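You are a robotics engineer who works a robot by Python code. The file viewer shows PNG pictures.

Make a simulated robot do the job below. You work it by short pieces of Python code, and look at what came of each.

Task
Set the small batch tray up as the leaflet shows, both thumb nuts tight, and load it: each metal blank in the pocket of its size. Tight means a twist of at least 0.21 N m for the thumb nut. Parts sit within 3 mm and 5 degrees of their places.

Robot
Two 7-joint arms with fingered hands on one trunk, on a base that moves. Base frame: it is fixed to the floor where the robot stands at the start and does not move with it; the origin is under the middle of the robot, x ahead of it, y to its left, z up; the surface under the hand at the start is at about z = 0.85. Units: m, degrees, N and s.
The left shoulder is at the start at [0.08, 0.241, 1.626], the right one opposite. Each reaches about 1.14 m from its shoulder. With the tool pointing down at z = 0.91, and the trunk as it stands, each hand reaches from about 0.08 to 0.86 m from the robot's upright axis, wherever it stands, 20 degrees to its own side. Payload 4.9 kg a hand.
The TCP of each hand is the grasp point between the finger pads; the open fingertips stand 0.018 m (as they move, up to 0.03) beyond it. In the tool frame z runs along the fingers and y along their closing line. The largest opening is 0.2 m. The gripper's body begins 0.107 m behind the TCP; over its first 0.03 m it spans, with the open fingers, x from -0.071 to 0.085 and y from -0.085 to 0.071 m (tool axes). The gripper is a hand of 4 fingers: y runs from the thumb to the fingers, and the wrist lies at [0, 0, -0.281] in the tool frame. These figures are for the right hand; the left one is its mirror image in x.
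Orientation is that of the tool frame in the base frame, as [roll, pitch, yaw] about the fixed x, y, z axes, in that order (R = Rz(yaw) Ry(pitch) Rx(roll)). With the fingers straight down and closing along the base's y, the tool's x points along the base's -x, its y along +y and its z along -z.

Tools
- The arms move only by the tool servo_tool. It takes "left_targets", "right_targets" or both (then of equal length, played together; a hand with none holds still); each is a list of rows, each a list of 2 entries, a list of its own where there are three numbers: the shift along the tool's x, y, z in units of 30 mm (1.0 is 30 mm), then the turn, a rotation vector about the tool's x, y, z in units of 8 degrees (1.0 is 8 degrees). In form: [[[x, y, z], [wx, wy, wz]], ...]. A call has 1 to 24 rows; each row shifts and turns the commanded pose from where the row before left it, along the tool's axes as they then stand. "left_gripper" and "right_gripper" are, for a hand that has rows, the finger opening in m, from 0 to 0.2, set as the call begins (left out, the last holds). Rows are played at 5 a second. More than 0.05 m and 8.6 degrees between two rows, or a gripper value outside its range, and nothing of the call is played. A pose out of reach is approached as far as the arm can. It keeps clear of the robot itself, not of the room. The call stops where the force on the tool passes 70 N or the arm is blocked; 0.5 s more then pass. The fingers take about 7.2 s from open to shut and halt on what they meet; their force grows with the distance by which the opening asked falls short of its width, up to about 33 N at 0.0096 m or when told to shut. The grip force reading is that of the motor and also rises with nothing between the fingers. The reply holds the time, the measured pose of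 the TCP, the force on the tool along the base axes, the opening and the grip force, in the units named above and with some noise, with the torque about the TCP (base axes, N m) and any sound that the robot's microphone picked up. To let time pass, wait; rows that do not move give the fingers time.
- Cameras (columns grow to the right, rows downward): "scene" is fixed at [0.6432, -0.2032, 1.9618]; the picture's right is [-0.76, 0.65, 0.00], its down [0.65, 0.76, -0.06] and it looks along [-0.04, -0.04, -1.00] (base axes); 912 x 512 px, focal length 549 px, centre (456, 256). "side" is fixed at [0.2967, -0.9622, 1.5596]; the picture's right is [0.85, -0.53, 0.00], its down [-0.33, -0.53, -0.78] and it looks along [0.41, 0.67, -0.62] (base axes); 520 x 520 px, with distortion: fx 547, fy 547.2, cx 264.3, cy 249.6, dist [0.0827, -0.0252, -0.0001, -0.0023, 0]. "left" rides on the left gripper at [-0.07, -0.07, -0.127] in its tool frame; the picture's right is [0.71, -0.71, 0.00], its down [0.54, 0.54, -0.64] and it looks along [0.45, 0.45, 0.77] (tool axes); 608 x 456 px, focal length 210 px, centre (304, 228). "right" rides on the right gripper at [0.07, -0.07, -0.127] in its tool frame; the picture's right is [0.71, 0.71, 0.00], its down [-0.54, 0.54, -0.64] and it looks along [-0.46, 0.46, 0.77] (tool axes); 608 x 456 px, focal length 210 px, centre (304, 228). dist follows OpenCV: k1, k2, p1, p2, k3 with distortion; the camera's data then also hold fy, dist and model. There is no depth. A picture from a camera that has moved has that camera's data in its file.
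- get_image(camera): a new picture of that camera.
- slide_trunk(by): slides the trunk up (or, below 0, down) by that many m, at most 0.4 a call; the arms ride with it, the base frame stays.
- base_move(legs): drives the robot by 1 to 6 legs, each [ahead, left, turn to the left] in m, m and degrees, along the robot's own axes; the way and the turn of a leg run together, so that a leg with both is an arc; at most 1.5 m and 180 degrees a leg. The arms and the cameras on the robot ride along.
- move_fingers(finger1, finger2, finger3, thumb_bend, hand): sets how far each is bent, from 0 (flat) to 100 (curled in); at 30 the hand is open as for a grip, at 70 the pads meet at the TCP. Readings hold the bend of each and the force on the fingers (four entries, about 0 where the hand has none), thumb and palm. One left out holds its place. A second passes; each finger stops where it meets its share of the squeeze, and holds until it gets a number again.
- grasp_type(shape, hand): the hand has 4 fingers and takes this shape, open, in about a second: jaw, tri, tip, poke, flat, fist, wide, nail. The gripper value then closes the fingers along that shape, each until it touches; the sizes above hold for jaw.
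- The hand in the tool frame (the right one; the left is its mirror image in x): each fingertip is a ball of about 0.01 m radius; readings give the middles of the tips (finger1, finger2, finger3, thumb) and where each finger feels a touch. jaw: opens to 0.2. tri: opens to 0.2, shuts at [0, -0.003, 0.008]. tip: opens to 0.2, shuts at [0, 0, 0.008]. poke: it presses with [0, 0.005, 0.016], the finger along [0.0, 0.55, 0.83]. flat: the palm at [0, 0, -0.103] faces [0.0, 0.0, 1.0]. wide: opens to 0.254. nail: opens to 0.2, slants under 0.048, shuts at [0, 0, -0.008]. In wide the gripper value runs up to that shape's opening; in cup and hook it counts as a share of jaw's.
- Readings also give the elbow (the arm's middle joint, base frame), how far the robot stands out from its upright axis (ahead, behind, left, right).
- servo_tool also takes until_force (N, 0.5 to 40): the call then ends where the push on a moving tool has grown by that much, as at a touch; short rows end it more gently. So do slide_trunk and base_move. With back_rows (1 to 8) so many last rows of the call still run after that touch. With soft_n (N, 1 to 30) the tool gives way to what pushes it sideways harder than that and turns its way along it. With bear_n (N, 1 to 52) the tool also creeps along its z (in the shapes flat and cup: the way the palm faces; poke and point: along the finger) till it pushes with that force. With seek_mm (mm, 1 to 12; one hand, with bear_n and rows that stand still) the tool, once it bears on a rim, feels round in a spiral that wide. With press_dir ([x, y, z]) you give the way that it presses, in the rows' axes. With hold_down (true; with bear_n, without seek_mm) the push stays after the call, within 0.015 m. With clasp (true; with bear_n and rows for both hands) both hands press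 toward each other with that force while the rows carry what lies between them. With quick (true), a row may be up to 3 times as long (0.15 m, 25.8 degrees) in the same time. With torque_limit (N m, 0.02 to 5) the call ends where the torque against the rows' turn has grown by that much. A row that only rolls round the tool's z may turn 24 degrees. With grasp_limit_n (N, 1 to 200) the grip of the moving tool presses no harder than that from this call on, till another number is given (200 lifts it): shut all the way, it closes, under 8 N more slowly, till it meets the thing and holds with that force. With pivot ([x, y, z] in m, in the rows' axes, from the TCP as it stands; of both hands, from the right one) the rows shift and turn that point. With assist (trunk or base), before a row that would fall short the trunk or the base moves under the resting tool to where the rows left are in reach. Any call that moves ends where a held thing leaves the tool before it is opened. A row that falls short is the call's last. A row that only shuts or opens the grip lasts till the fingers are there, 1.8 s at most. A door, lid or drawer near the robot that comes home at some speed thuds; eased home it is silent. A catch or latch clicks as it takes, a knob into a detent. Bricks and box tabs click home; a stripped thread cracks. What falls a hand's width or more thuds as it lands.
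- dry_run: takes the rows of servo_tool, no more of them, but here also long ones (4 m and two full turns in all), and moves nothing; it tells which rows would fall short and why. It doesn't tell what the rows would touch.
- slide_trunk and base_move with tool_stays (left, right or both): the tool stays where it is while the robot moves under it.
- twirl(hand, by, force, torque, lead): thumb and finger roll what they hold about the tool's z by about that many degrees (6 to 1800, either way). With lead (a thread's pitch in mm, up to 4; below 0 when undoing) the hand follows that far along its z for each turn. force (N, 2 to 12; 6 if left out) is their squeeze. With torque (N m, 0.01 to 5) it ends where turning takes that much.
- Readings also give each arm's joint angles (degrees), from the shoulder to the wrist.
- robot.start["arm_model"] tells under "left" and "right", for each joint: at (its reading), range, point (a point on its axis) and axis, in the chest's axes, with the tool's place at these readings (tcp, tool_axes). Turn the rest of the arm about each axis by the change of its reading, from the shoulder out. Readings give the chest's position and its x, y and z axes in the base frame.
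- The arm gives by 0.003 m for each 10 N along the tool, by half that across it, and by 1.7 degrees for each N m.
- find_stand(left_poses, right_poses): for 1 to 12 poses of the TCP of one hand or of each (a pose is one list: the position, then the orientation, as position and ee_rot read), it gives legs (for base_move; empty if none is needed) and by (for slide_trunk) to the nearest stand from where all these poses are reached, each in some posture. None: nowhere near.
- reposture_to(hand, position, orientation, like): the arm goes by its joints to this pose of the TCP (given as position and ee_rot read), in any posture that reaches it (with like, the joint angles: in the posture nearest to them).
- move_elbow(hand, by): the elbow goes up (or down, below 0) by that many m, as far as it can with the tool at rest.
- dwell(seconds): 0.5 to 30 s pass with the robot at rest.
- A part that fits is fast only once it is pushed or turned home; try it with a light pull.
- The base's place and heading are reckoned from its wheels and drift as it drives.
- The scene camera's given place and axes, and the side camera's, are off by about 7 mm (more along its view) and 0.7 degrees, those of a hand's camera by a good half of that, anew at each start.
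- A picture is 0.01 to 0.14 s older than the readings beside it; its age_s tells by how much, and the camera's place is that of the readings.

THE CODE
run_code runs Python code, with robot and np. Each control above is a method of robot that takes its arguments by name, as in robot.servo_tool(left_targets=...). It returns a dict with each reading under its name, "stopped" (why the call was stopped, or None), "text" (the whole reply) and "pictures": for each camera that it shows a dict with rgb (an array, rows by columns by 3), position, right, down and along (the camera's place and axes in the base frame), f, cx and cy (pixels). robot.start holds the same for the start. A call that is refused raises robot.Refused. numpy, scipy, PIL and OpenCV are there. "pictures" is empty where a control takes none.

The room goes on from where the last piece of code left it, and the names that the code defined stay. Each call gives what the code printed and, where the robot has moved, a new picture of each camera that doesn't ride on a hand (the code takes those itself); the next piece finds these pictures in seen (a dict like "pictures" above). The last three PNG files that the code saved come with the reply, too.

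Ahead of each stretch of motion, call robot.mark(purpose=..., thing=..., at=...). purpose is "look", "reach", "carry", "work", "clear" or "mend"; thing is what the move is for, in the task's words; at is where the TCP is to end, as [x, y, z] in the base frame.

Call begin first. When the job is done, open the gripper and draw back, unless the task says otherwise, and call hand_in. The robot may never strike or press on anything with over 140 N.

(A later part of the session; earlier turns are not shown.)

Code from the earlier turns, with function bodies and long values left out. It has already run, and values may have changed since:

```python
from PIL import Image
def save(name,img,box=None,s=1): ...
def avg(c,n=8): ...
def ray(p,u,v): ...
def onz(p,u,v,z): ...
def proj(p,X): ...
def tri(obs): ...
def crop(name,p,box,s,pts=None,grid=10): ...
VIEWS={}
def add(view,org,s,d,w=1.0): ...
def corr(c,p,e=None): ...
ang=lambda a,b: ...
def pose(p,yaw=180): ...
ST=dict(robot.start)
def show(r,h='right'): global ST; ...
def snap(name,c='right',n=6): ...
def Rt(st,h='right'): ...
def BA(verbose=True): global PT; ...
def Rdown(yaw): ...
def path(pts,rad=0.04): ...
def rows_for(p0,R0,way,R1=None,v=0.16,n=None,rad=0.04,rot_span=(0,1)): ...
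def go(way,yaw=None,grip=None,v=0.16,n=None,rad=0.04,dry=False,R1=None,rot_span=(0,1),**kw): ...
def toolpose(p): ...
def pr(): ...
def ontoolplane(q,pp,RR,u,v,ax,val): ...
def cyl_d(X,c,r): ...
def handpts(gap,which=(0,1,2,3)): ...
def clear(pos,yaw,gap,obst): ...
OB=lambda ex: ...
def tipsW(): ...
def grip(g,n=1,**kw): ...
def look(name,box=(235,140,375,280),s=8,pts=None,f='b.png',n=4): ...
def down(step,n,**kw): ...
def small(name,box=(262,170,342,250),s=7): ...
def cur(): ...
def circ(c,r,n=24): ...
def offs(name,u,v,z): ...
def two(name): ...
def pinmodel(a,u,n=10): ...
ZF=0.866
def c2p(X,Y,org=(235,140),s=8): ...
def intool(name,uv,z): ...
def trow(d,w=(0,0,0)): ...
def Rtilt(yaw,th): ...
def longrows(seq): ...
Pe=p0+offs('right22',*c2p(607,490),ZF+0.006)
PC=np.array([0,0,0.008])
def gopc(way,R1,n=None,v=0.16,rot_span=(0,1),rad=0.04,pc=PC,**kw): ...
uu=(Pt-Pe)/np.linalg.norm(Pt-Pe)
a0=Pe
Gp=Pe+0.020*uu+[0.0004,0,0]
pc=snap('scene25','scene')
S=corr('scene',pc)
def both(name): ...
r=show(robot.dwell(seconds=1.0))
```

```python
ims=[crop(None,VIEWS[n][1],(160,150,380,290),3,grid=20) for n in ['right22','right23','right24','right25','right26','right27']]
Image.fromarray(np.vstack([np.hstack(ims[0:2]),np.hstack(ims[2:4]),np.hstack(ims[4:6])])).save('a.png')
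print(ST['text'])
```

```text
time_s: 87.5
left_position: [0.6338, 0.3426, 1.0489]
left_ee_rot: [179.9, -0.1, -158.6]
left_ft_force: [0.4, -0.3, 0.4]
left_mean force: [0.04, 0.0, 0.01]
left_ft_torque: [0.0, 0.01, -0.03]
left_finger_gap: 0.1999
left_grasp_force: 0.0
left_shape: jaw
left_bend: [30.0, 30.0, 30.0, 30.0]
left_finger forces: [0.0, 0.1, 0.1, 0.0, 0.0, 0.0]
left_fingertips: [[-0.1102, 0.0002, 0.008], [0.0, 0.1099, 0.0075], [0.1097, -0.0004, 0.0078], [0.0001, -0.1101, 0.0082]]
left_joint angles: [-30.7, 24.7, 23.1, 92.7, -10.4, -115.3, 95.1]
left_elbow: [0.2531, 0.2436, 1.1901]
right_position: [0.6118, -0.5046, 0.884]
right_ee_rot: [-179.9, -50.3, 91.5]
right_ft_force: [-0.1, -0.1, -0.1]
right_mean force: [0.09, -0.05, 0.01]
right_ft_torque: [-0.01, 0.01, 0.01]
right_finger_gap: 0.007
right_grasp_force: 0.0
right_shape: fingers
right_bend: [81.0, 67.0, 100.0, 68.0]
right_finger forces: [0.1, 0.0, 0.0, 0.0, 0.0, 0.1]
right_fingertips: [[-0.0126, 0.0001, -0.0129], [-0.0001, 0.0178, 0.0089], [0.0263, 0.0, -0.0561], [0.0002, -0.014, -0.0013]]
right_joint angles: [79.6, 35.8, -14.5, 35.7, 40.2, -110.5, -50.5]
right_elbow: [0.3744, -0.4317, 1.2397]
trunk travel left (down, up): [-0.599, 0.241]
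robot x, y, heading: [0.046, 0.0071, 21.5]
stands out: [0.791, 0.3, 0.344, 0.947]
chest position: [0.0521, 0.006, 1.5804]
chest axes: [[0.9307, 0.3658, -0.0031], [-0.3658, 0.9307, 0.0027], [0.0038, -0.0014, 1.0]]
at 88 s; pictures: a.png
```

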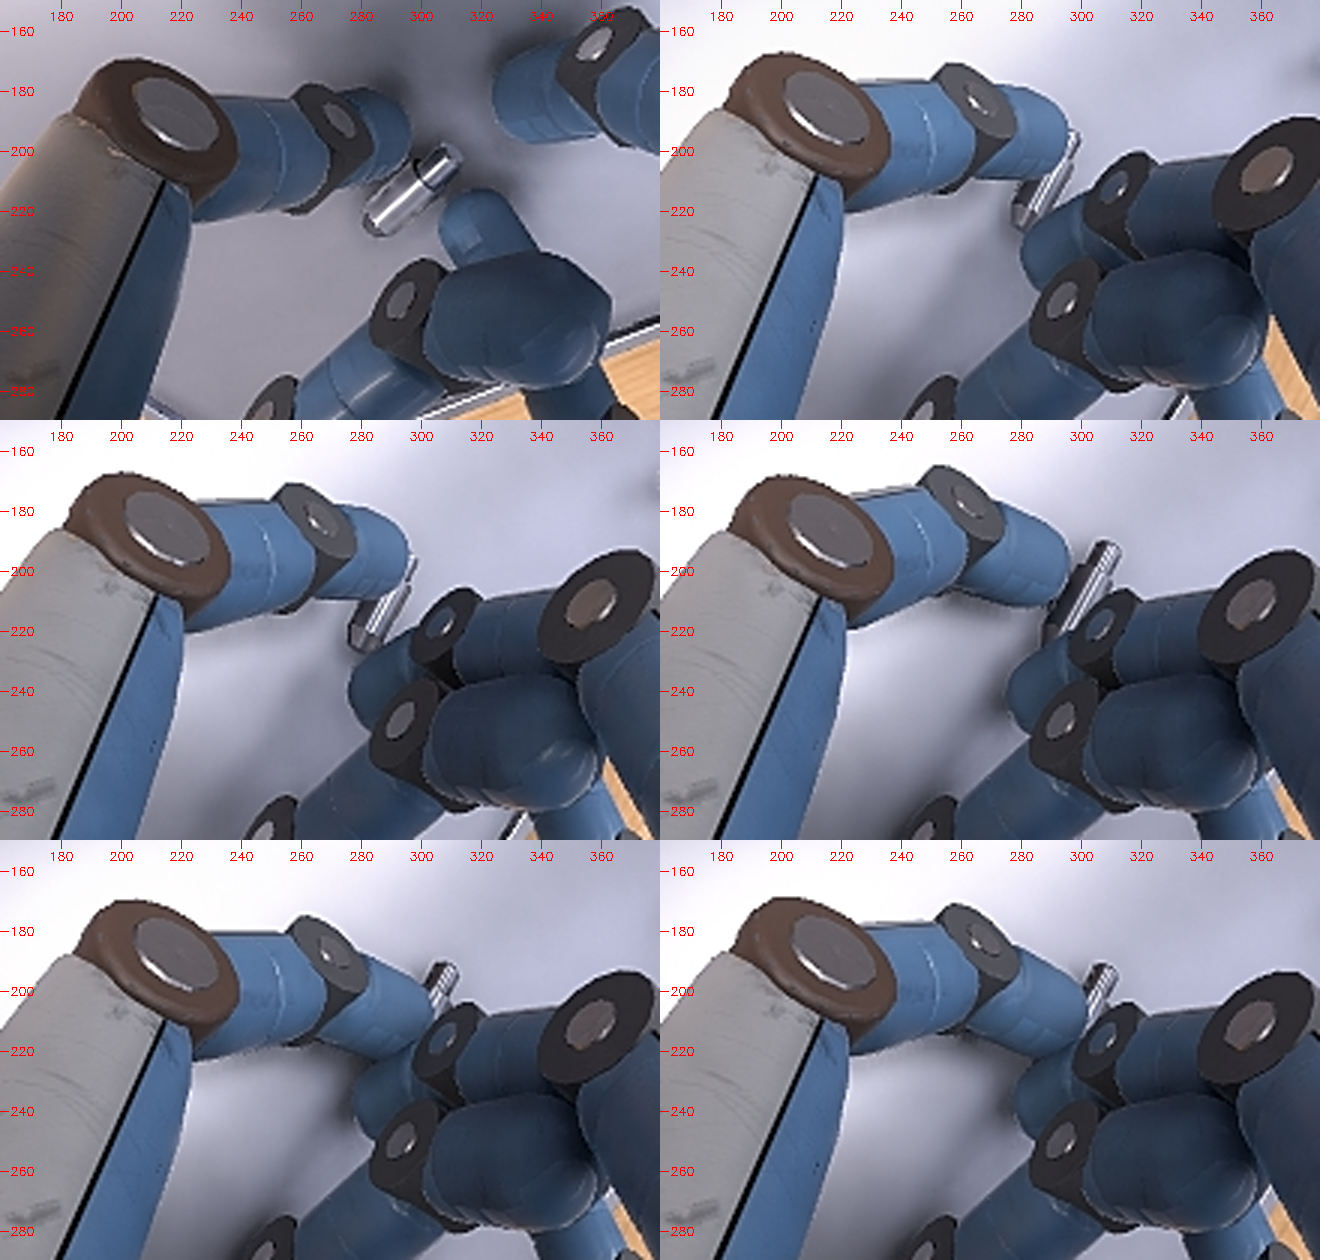

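```python
ims=[]
for i in range(2):
    r=robot.dwell(seconds=1.5); ST=r; print(r['time_s'],r['right_bend'],r['right_fingertips'],r['right_finger forces'])
    ims.append(crop(None,snap('t6',n=1),(160,150,380,290),3,grid=20))
Image.fromarray(np.hstack(ims)).save('a.png')
```

```text
89.0 [81.0, 67.0, 100.0, 65.0] [[-0.0118, -0.0002, -0.0137], [-0.0001, 0.0178, 0.0089], [0.0263, 0.0, -0.0561], [-0.0003, -0.0126, -0.0043]] [0.0, 0.0, 0.0, 0.0, 0.1, 0.0]
90.5 [81.0, 67.0, 100.0, 66.0] [[-0.0118, -0.0002, -0.0137], [-0.0001, 0.0178, 0.0089], [0.0263, 0.0, -0.0561], [0.0002, -0.0152, -0.0036]] [0.0, 0.0, 0.0, 0.0, 0.0, 0.1]
at 91 s; pictures: scene, side, a.png
```

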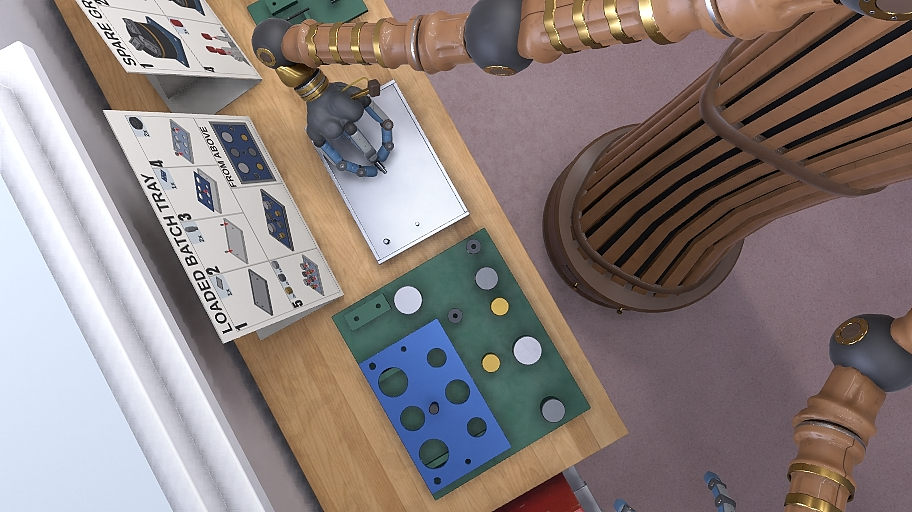

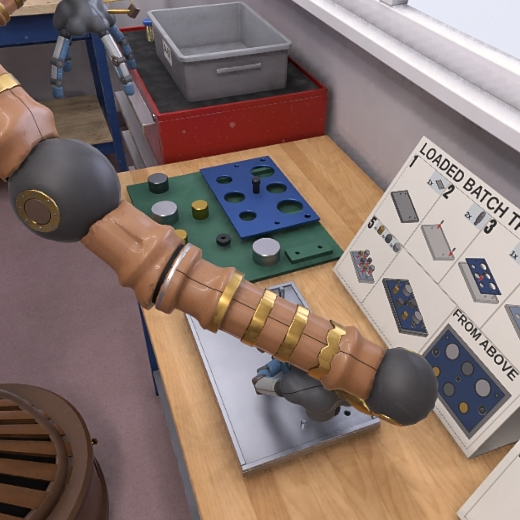

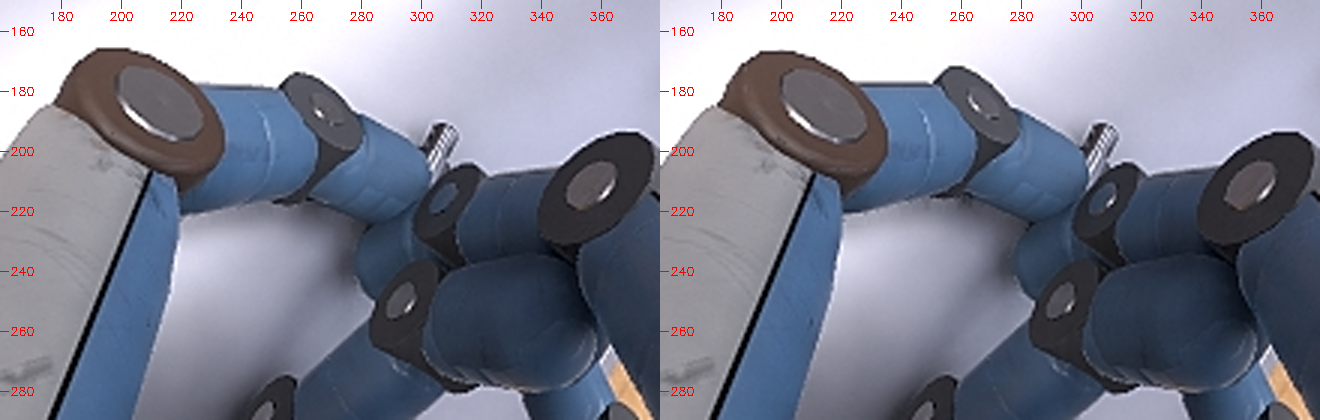

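```python
ims=[]
r=robot.move_fingers(hand='right',thumb_bend=56); ST=r; print(r['time_s'],r['right_bend'],r['right_fingertips'],r['right_finger forces'])
ims.append(crop(None,snap('t6',n=1),(160,130,380,270),3,grid=20))
r=robot.dwell(seconds=1.5); ST=r; print(r['time_s'],r['right_bend'],r['right_fingertips'],r['right_finger forces'])
ims.append(crop(None,snap('t6',n=1),(160,130,380,270),3,grid=20))
Image.fromarray(np.hstack(ims)).save('a.png')
```

```text
91.8 [81.0, 67.0, 100.0, 62.0] [[-0.0118, -0.0002, -0.0137], [-0.0001, 0.0178, 0.0089], [0.0263, 0.0, -0.0561], [-0.0001, -0.0229, -0.0004]] [0.0, 0.0, 0.1, 0.0, 0.0, 0.1]
93.3 [81.0, 67.0, 100.0, 37.0] [[-0.0118, -0.0002, -0.0137], [-0.0001, 0.0178, 0.0089], [0.0263, 0.0, -0.0561], [0.0, -0.036, 0.0003]] [0.0, 0.1, 0.0, 0.0, 0.0, 0.1]
at 93 s; pictures: scene, side, a.png
```

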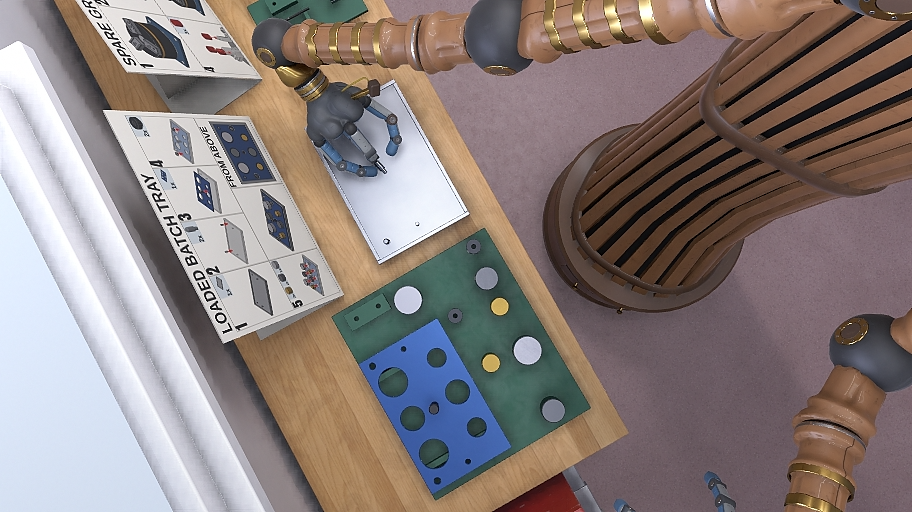

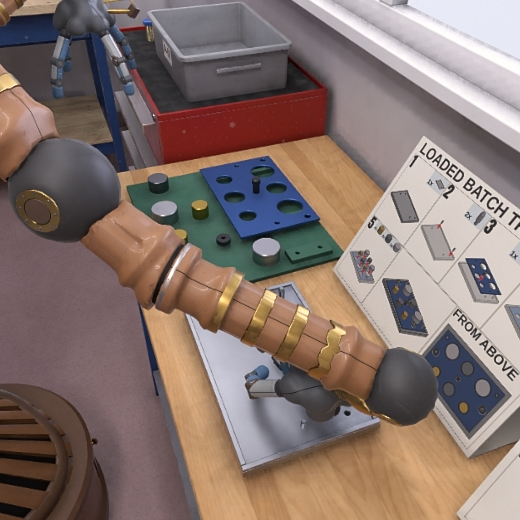

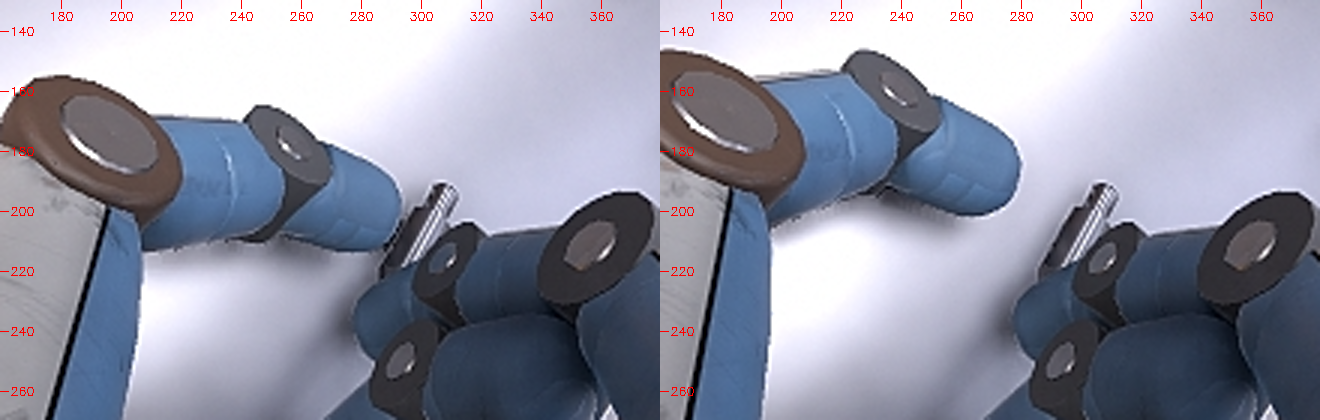

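```python
gopc([[Gp[0],Gp[1],ZF+0.06]],Rtilt(91.5,40),n=7,rot_span=(0.15,1)); pr()
r=grip(0.034); print(r['right_bend'],r['right_shape'])
q=look('right28',box=(0,0,608,456),s=2,pts=tipsW())
```

```text
t 95.2 stop None | pos [0.6145, -0.5056, 0.9329] [-179.8, -39.8, 91.4] F [-1.0, 1.3, -0.3] T [-0.01, 0.02, 0.02] gap 0.0263 grip 0.0
   tips [[-0.0116, -0.0006, -0.0129], [-0.0001, 0.0178, 0.0089], [0.0263, 0.0, -0.0561], [-0.0001, -0.0364, -0.0002]] ff [0.0, 0.0, 0.1, 0.0, 0.1, 0.0] q [88.4, 27.1, -26.9, 64.5, 42.4, -115.7, -37.5]
tool [ 0.615  -0.5056  0.933 ] [-179.81  -39.85   91.4 ]
t 97.9 stop None | pos [0.6145, -0.5055, 0.9328] [-179.8, -39.8, 91.4] F [-0.8, 0.0, -0.2] T [-0.01, 0.0, 0.02] gap 0.0368 grip 5.1
   tips [[0.0199, -0.0002, 0.0049], [-0.0001, 0.0195, 0.0051], [-0.0202, -0.0002, 0.0046], [-0.0001, -0.0259, 0.0061]] ff [0.0, 0.0, 0.0, 0.0, 0.0, 0.0] q [88.4, 27.1, -26.8, 64.4, 42.4, -115.7, -37.6]
[67.0, 67.0, 67.0, 62.0] jaw
at 98 s; pictures: scene, side, b.png
```

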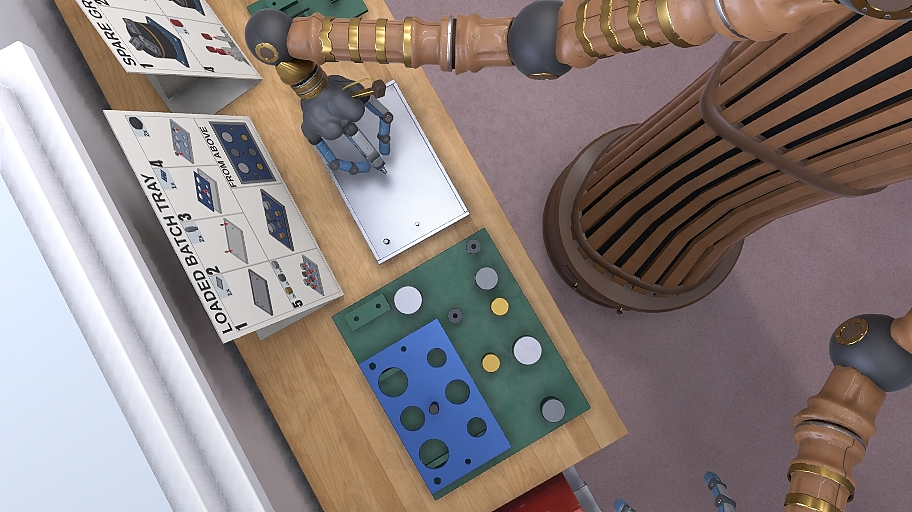

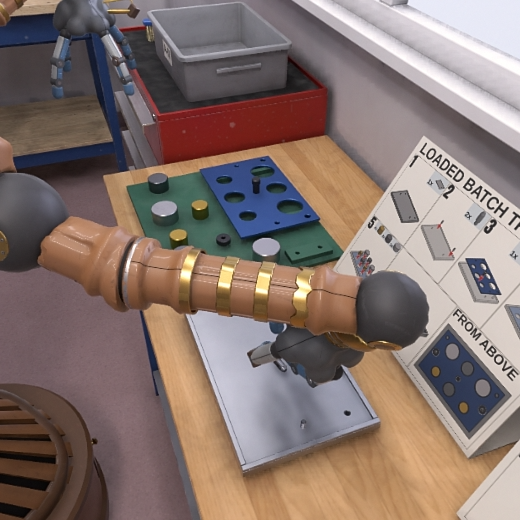

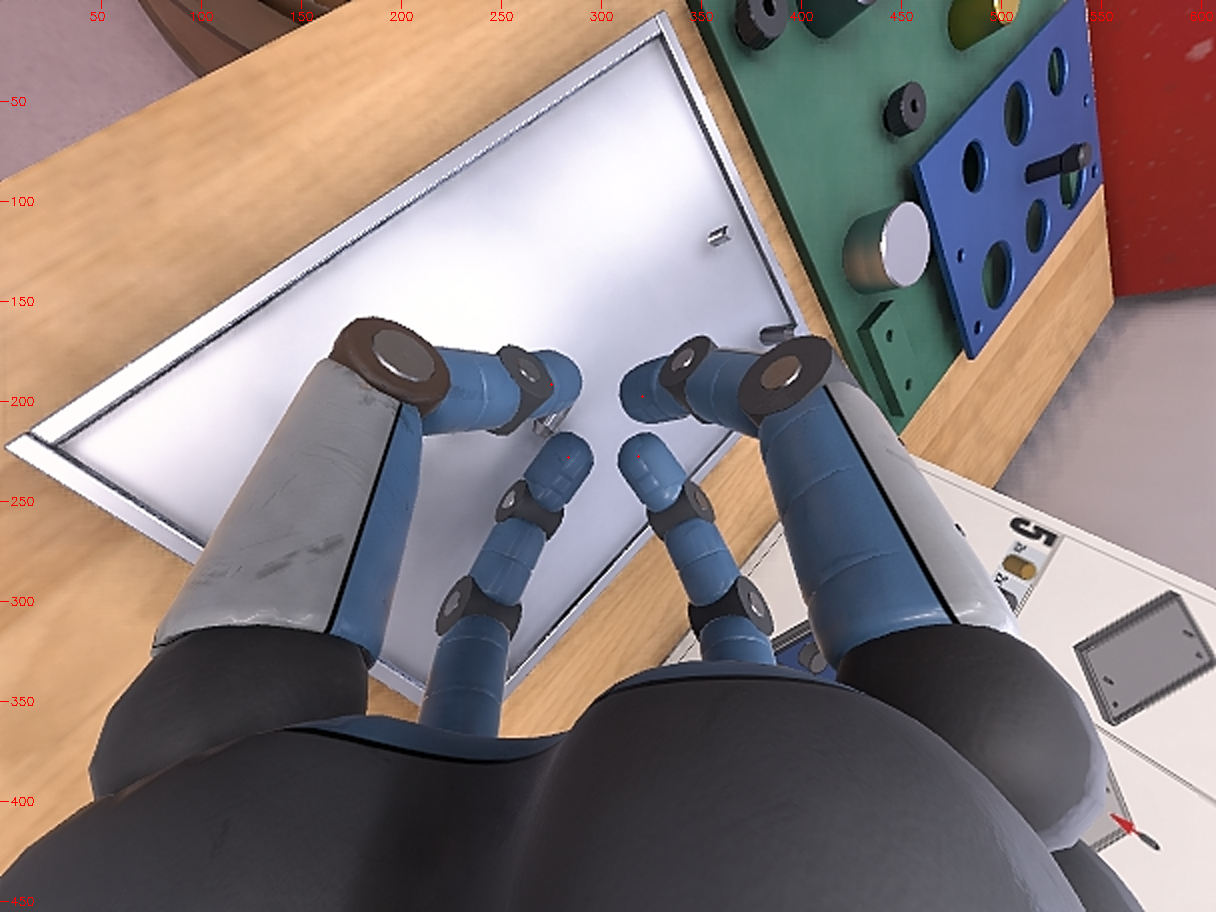

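```python
def fl(r):
    global ST
    ST=r; print(r['time_s'],r['stopped'],r['right_bend'],r['right_fingertips'],r['right_finger forces'],r.get('right_touch')); return r
fl(robot.dwell(seconds=1.0))
fl(robot.move_fingers(hand='right',finger3=100))
fl(robot.dwell(seconds=2.0))
q=look('right29',box=(0,0,608,456),s=2,pts=tipsW())
```

```text
98.9 None [64.0, 63.0, 64.0, 63.0] [[0.0263, 0.0002, 0.0077], [0.0001, 0.026, 0.0082], [-0.0265, -0.0009, 0.0081], [-0.0001, -0.0267, 0.0078]] [0.1, 0.0, 0.0, 0.0, 0.0, 0.0] None
100.2 None [64.0, 63.0, 71.0, 63.0] [[0.0263, 0.0002, 0.0077], [0.0001, 0.026, 0.0082], [-0.0143, 0.0001, 0.002], [-0.0001, -0.0267, 0.0078]] [0.0, 0.1, 0.1, 0.0, 0.0, 0.1] None
102.2 None [64.0, 63.0, 80.0, 63.0] [[0.0263, 0.0002, 0.0077], [0.0001, 0.026, 0.0082], [0.0052, -0.0004, -0.0144], [-0.0001, -0.0267, 0.0078]] [0.0, 0.0, 0.0, 0.0, 0.1, 0.0] None
at 102 s; pictures: scene, side, b.png
```

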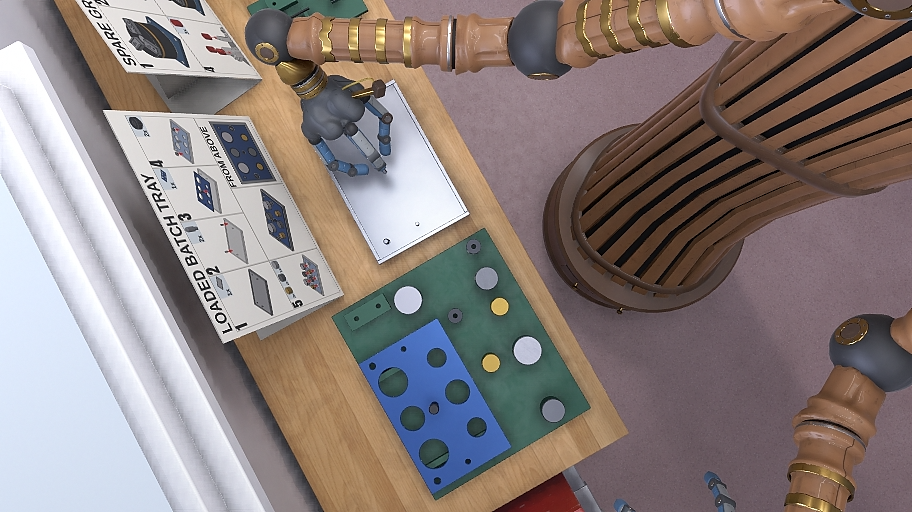

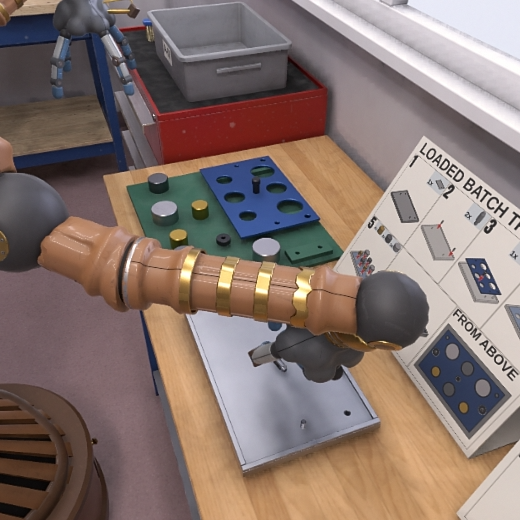

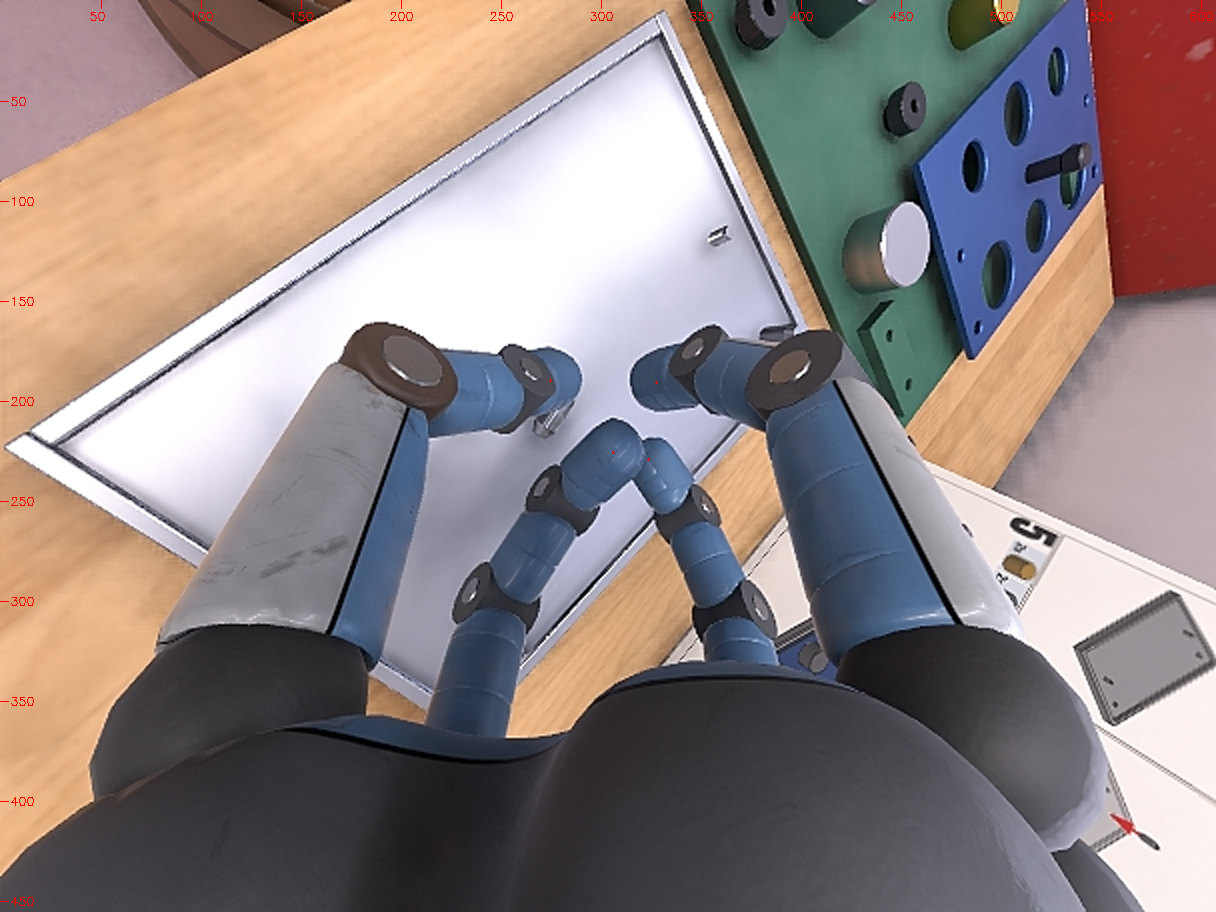

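```python
fl(gopc([[Gp[0],Gp[1],ZF+0.034]],Rtilt(91.5,49),n=22))
fl(robot.dwell(seconds=1.5))
fl(robot.move_fingers(hand='right',finger1=84))
fl(robot.dwell(seconds=4.0))
q=look('right30',box=(0,0,608,456),s=2,pts=tipsW())
```

```text
t 106.8 stop None | pos [0.6111, -0.5061, 0.9048] [179.6, -48.5, 91.5] F [0.1, 0.0, 0.4] T [-0.02, -0.01, -0.02] gap 0.0221 grip 0.1
   tips [[0.0263, 0.0002, 0.0077], [-0.0008, 0.0263, 0.0085], [0.0258, -0.0001, -0.0542], [-0.0001, -0.0267, 0.0078]] ff [0.0, 0.0, 0.0, 0.0, 0.0, 0.1] q [85.5, 32.8, -24.7, 46.5, 47.1, -112.7, -44.2]
106.8 None [64.0, 63.0, 99.0, 64.0] [[0.0263, 0.0002, 0.0077], [-0.0008, 0.0263, 0.0085], [0.0258, -0.0001, -0.0542], [-0.0001, -0.0267, 0.0078]] [0.0, 0.0, 0.0, 0.0, 0.0, 0.1] None
108.3 None [64.0, 63.0, 100.0, 64.0] [[0.0263, 0.0002, 0.0077], [-0.0008, 0.0263, 0.0085], [0.0255, -0.0002, -0.0574], [-0.0001, -0.0267, 0.0078]] [0.0, 0.1, 0.1, 0.0, 0.1, 0.0] None
109.6 None [71.0, 63.0, 100.0, 64.0] [[0.0157, -0.0002, 0.0018], [-0.0008, 0.0263, 0.0085], [0.0255, -0.0002, -0.0574], [-0.0001, -0.0267, 0.0078]] [0.0, 0.0, 0.1, 0.0, 0.1, 0.1] None
113.6 None [82.0, 63.0, 100.0, 64.0] [[-0.012, -0.0001, -0.016], [-0.0008, 0.0263, 0.0085], [0.0255, -0.0002, -0.0574], [0.0, -0.027, 0.0084]] [0.1, 0.0, 0.1, 0.0, 0.0, 0.0] None
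at 114 s; pictures: scene, side, b.png
```

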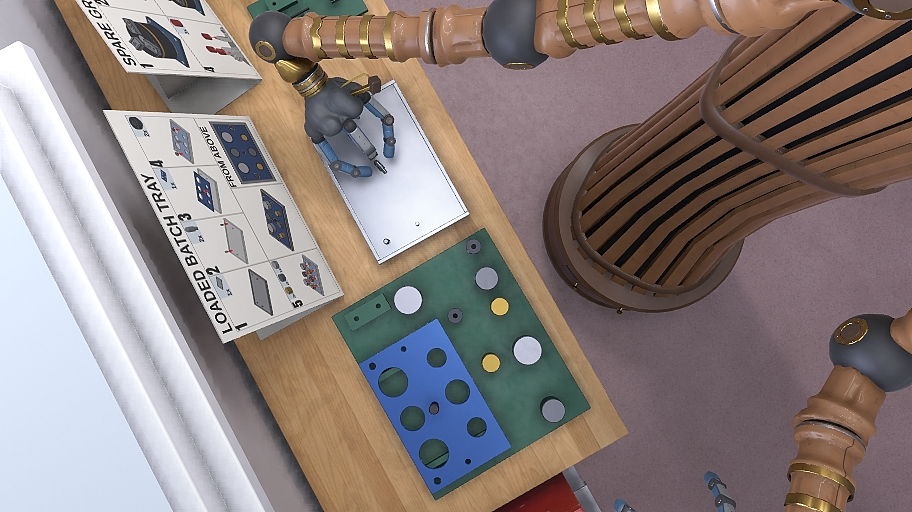

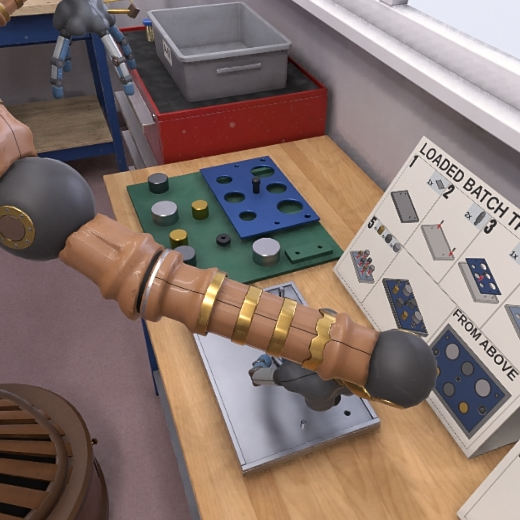

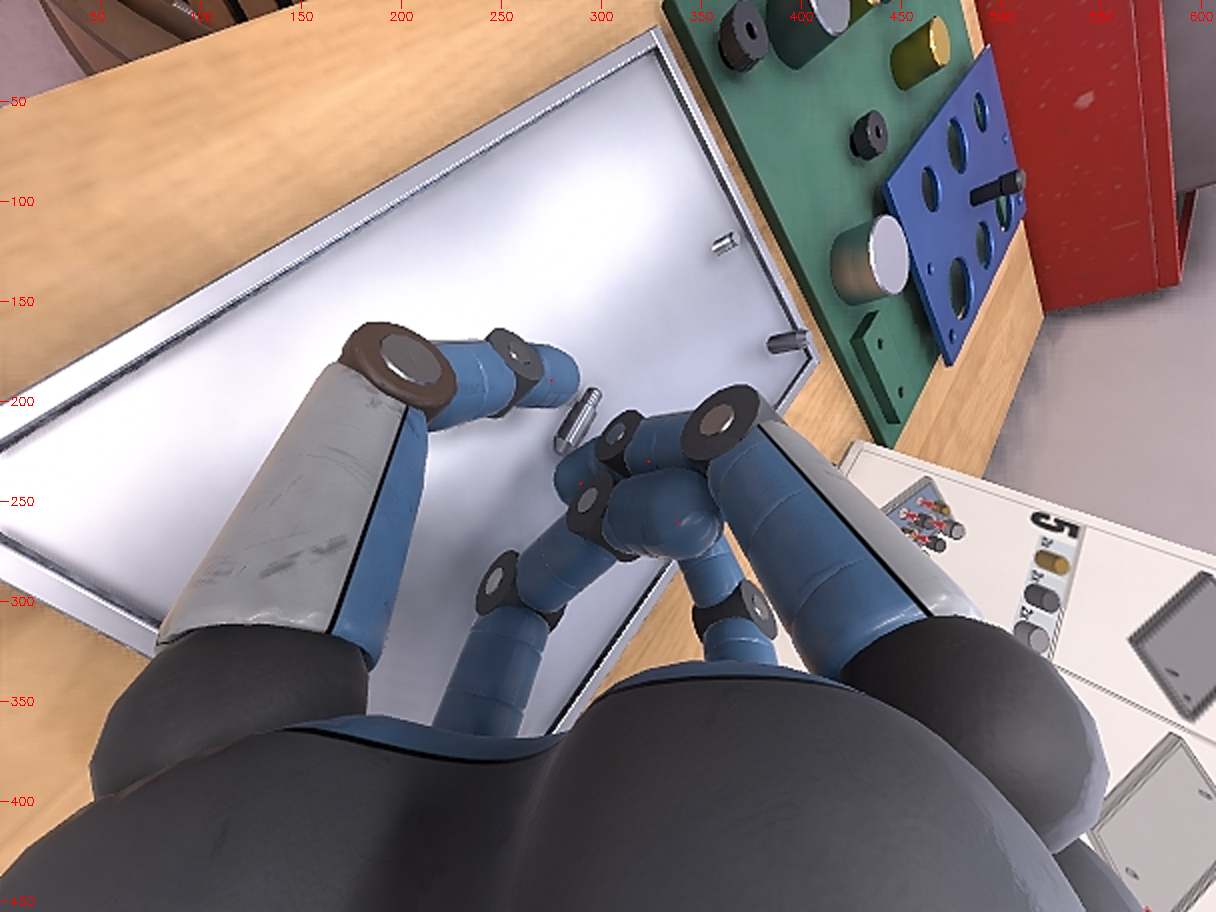

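```python
ims=[crop(None,VIEWS[n][1],(160,130,380,270),3,grid=20) for n in ['right29','right30']]
fl(robot.move_fingers(hand='right',finger1=58))
ims.append(crop(None,snap('t6',n=1),(160,130,380,270),3,grid=20))
fl(robot.dwell(seconds=3.0))
ims.append(crop(None,snap('t6',n=1),(160,130,380,270),3,grid=20))
Image.fromarray(np.vstack([np.hstack(ims[0:2]),np.hstack(ims[2:4])])).save('a.png')
```

```text
114.9 None [78.0, 63.0, 100.0, 64.0] [[-0.0035, 0.0001, -0.0079], [-0.0008, 0.0263, 0.0085], [0.0255, -0.0002, -0.0574], [0.0, -0.027, 0.0084]] [0.0, 0.0, 0.0, 0.1, 0.0, 0.0] None
117.9 None [67.0, 63.0, 100.0, 63.0] [[0.0219, 0.0002, 0.0048], [-0.0008, 0.0263, 0.0085], [0.0255, -0.0002, -0.0574], [0.0, -0.027, 0.0084]] [0.1, 0.1, 0.0, 0.1, 0.0, 0.0] None
at 118 s; pictures: scene, side, a.png
```

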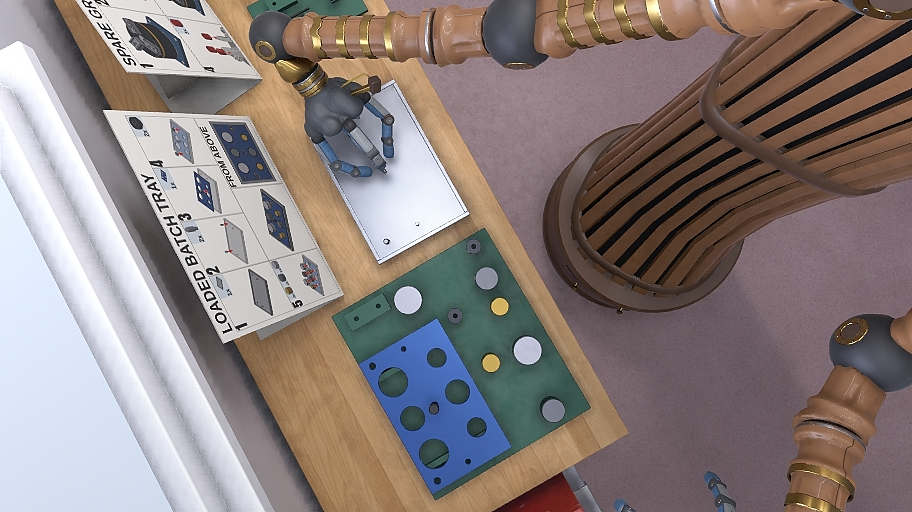

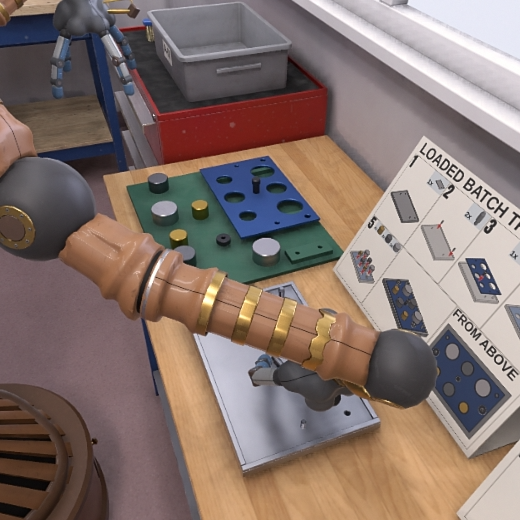

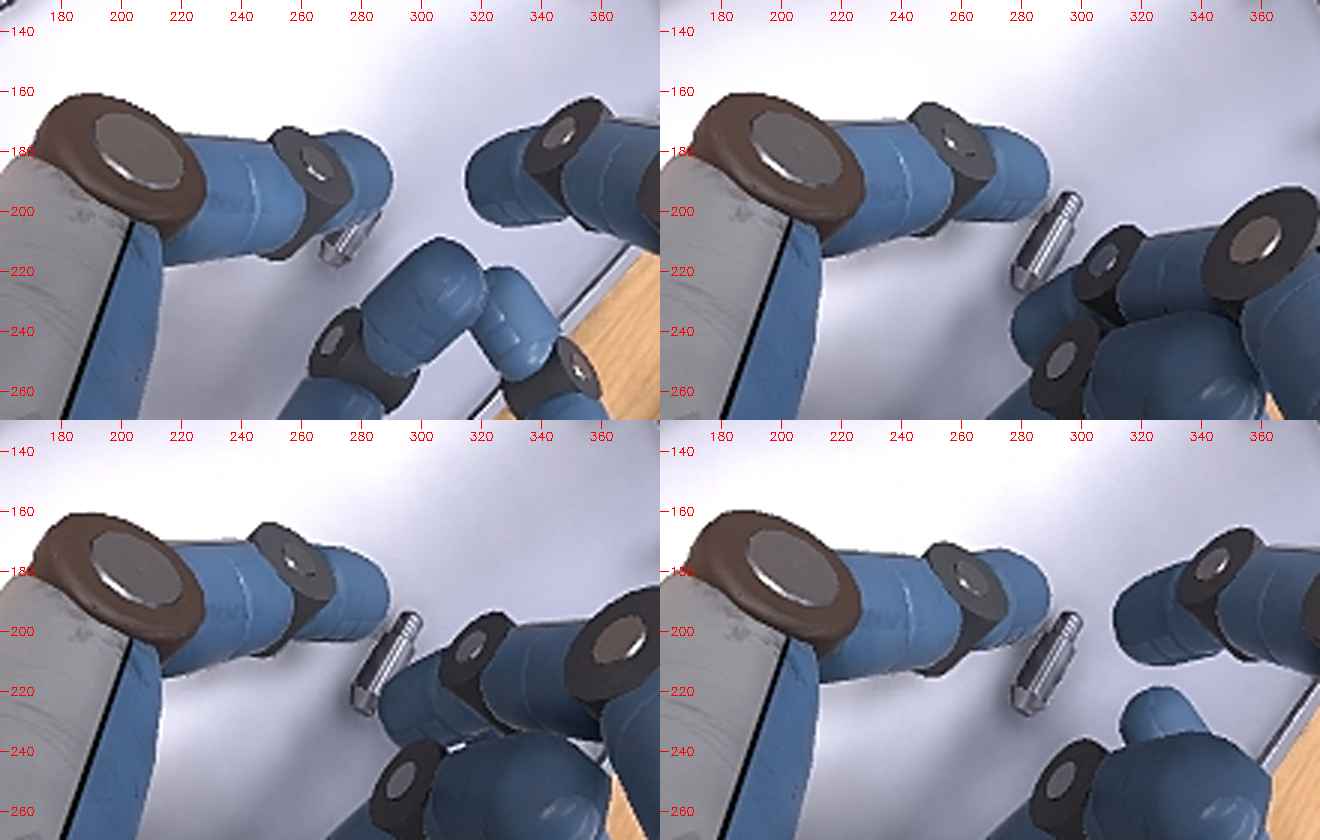

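```python
t,R=toolpose(VIEWS['right25'][1]); print('25: shank end rel. pinch',offs('right25',309.5,192.2,ZF+0.006)-R@PC)
Gp=Pe+0.0215*uu
fl(gopc([[Gp[0],Gp[1],ZF+0.0145]],Rtilt(91.5,50.5),n=8)); pr(); print(tipsW())
fl(robot.move_fingers(hand='right',finger2=67.2,thumb_bend=67.2)); print(tipsW())
q=both('31')
```

```text
25: shank end rel. pinch [-0.001   0.0193 -0.0041]
t 120.0 stop None | pos [0.6142, -0.5072, 0.8848] [180.0, -50.9, 91.4] F [0.0, -0.5, -0.4] T [0.0, 0.01, -0.04] gap 0.0342 grip 0.1
   tips [[0.0406, -0.0009, 0.0083], [-0.0008, 0.0263, 0.0085], [0.0255, -0.0002, -0.0574], [0.0, -0.027, 0.0084]] ff [0.1, 0.1, 0.1, 0.0, 0.0, 0.0] q [82.4, 37.9, -24.1, 32.9, 48.4, -108.3, -49.5]
120.0 None [58.0, 63.0, 100.0, 63.0] [[0.0406, -0.0009, 0.0083], [-0.0008, 0.0263, 0.0085], [0.0255, -0.0002, -0.0574], [0.0, -0.027, 0.0084]] [0.1, 0.1, 0.1, 0.0, 0.0, 0.0] None
tool [ 0.6145 -0.5081  0.885 ] [-179.99  -50.94   91.36]
[[ 0.6129 -0.4761  0.9113]
 [ 0.6407 -0.5014  0.879 ]
 [ 0.615  -0.5366  0.9409]
 [ 0.5874 -0.5023  0.8797]]
121.3 None [57.0, 66.0, 100.0, 66.0] [[0.042, 0.0002, 0.0069], [-0.0005, 0.0211, 0.0084], [0.0255, -0.0002, -0.0574], [0.0005, -0.0213, 0.0096]] [0.1, 0.0, 0.0, 0.0, 0.0, 0.0] None
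[[ 0.614  -0.4764  0.9131]
 [ 0.6355 -0.5015  0.8792]
 [ 0.615  -0.5367  0.9409]
 [ 0.5931 -0.501   0.8792]]
at 121 s; pictures: scene, side, b.png, a.png
```

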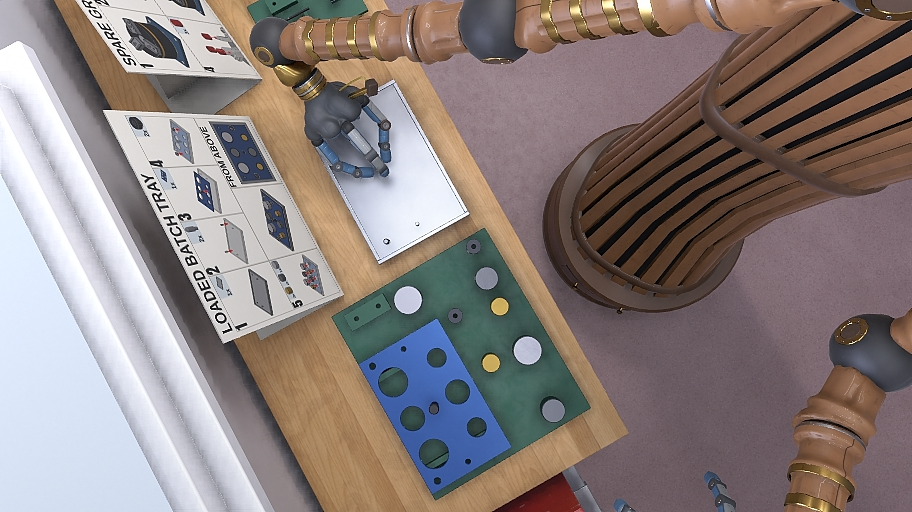

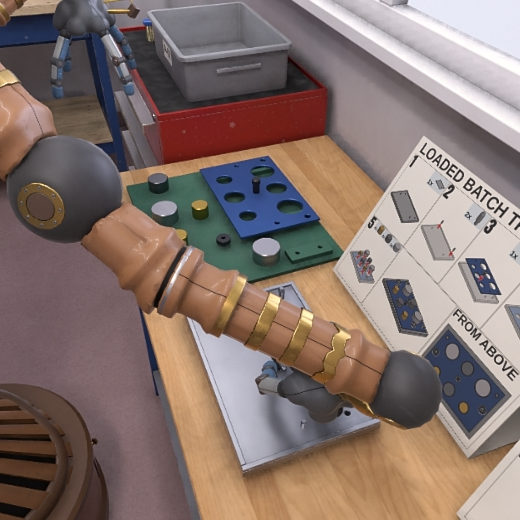

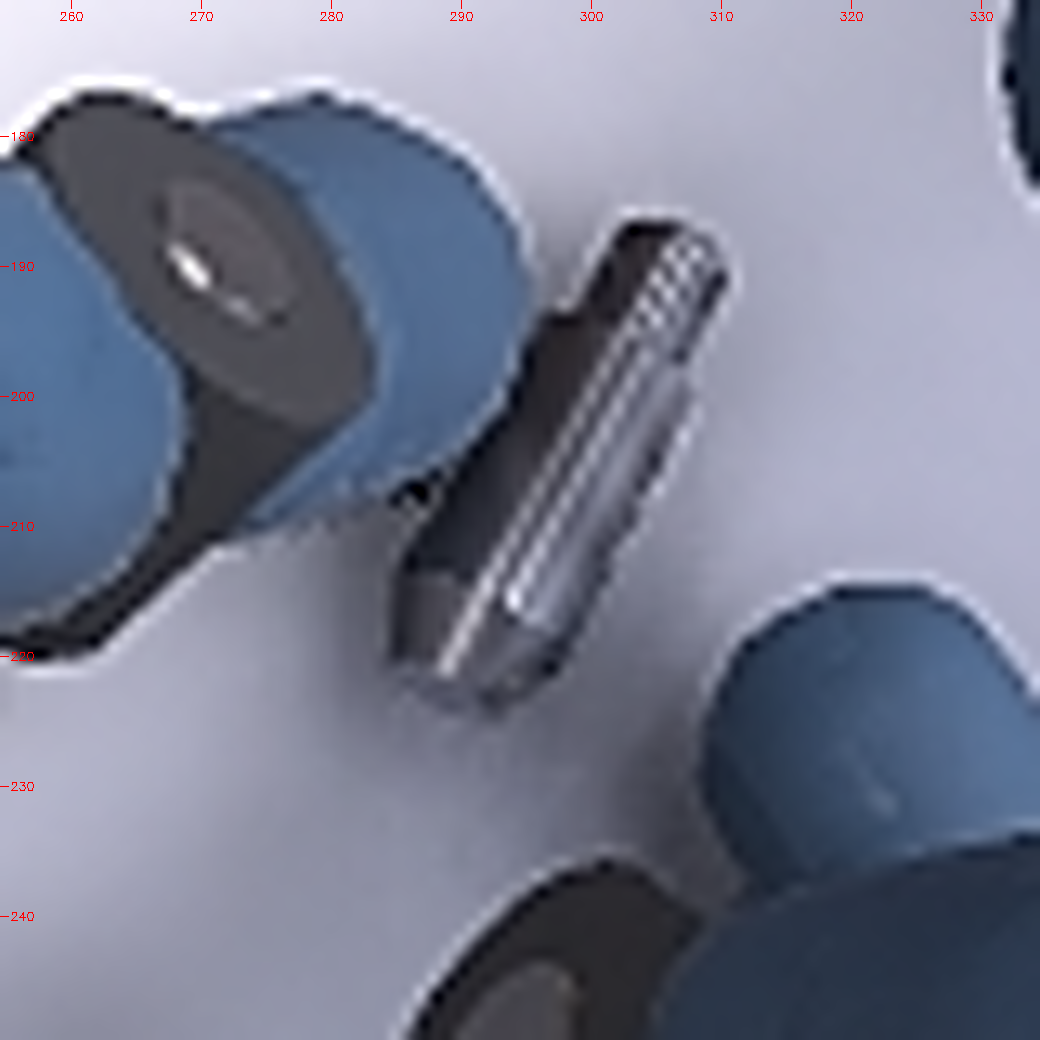

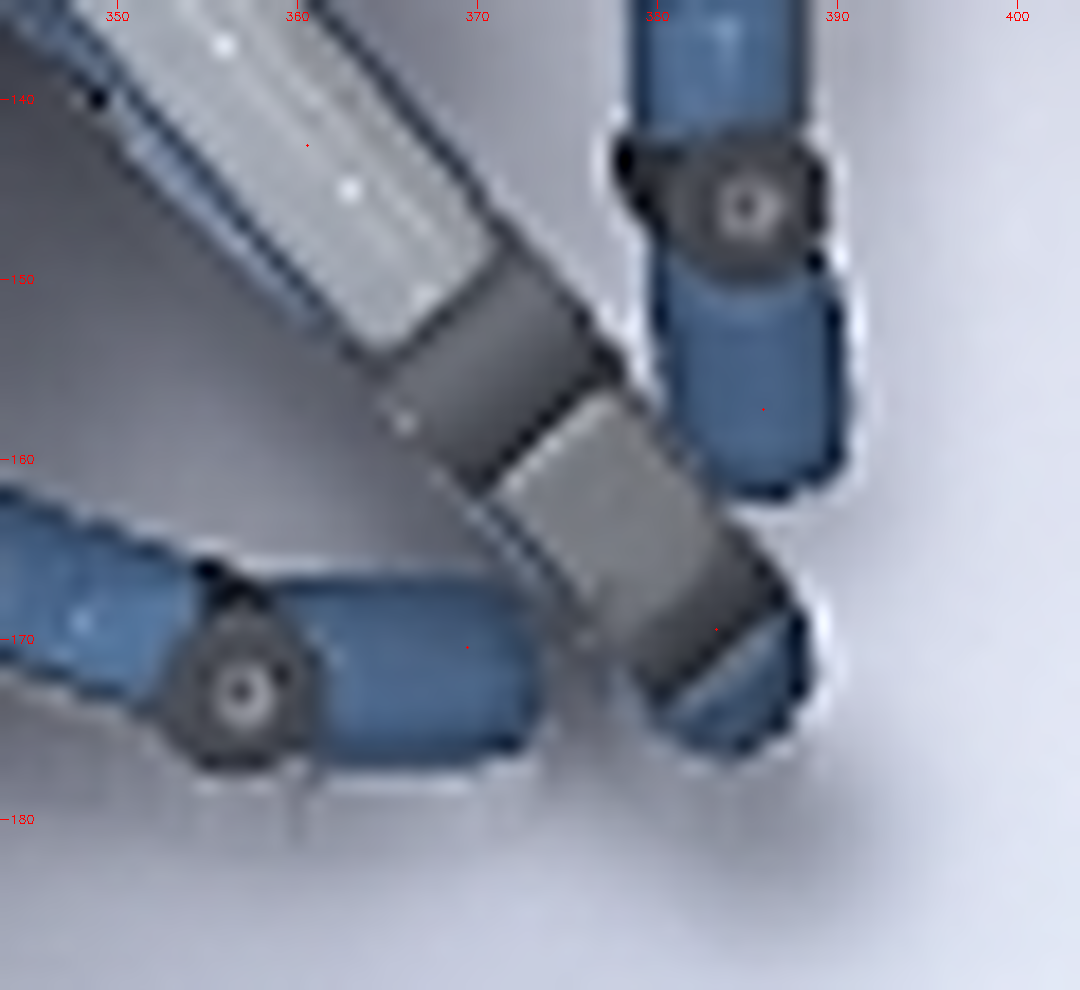

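```python
t,R=toolpose(VIEWS['right31'][1]); d=offs('right31',306.4,189.1,ZF+0.006)-R@PC; d2=offs('right31',291.3,220.3,ZF+0.006)-R@PC; print(d,d2)
def wrow(dw,n=1):
    R=cur()[1]; return [trow(R.T@np.array(dw,float)/n)]*n
dx=d[0]*0.35+d2[0]*0.65
fl(robot.servo_tool(right_targets=wrow([dx*0.8,0.0003,-0.0011],2))); pr(); print(ST['right_ft_force'],tipsW())
q=look('right32',box=(255,170,335,250),s=13,f='a.png')
```

```text
[-0.0029  0.0219 -0.008 ] [-0.0003 -0.0081 -0.008 ]
122.1 None [57.0, 67.0, 100.0, 67.0] [[0.042, 0.0002, 0.0069], [0.0002, 0.0168, 0.009], [0.0255, -0.0002, -0.0574], [0.0003, -0.0168, 0.0074]] [0.1, 0.1, 0.0, 0.0, 0.1, 0.1] None
tool [ 0.6117 -0.5073  0.8835] [-179.99  -50.89   91.32]
[-0.3, 0.4, -0.1] [[ 0.6111 -0.4755  0.9118]
 [ 0.6283 -0.4998  0.878 ]
 [ 0.6121 -0.5358  0.9395]
 [ 0.5947 -0.5018  0.8791]]
at 122 s; pictures: scene, side, a.png
```

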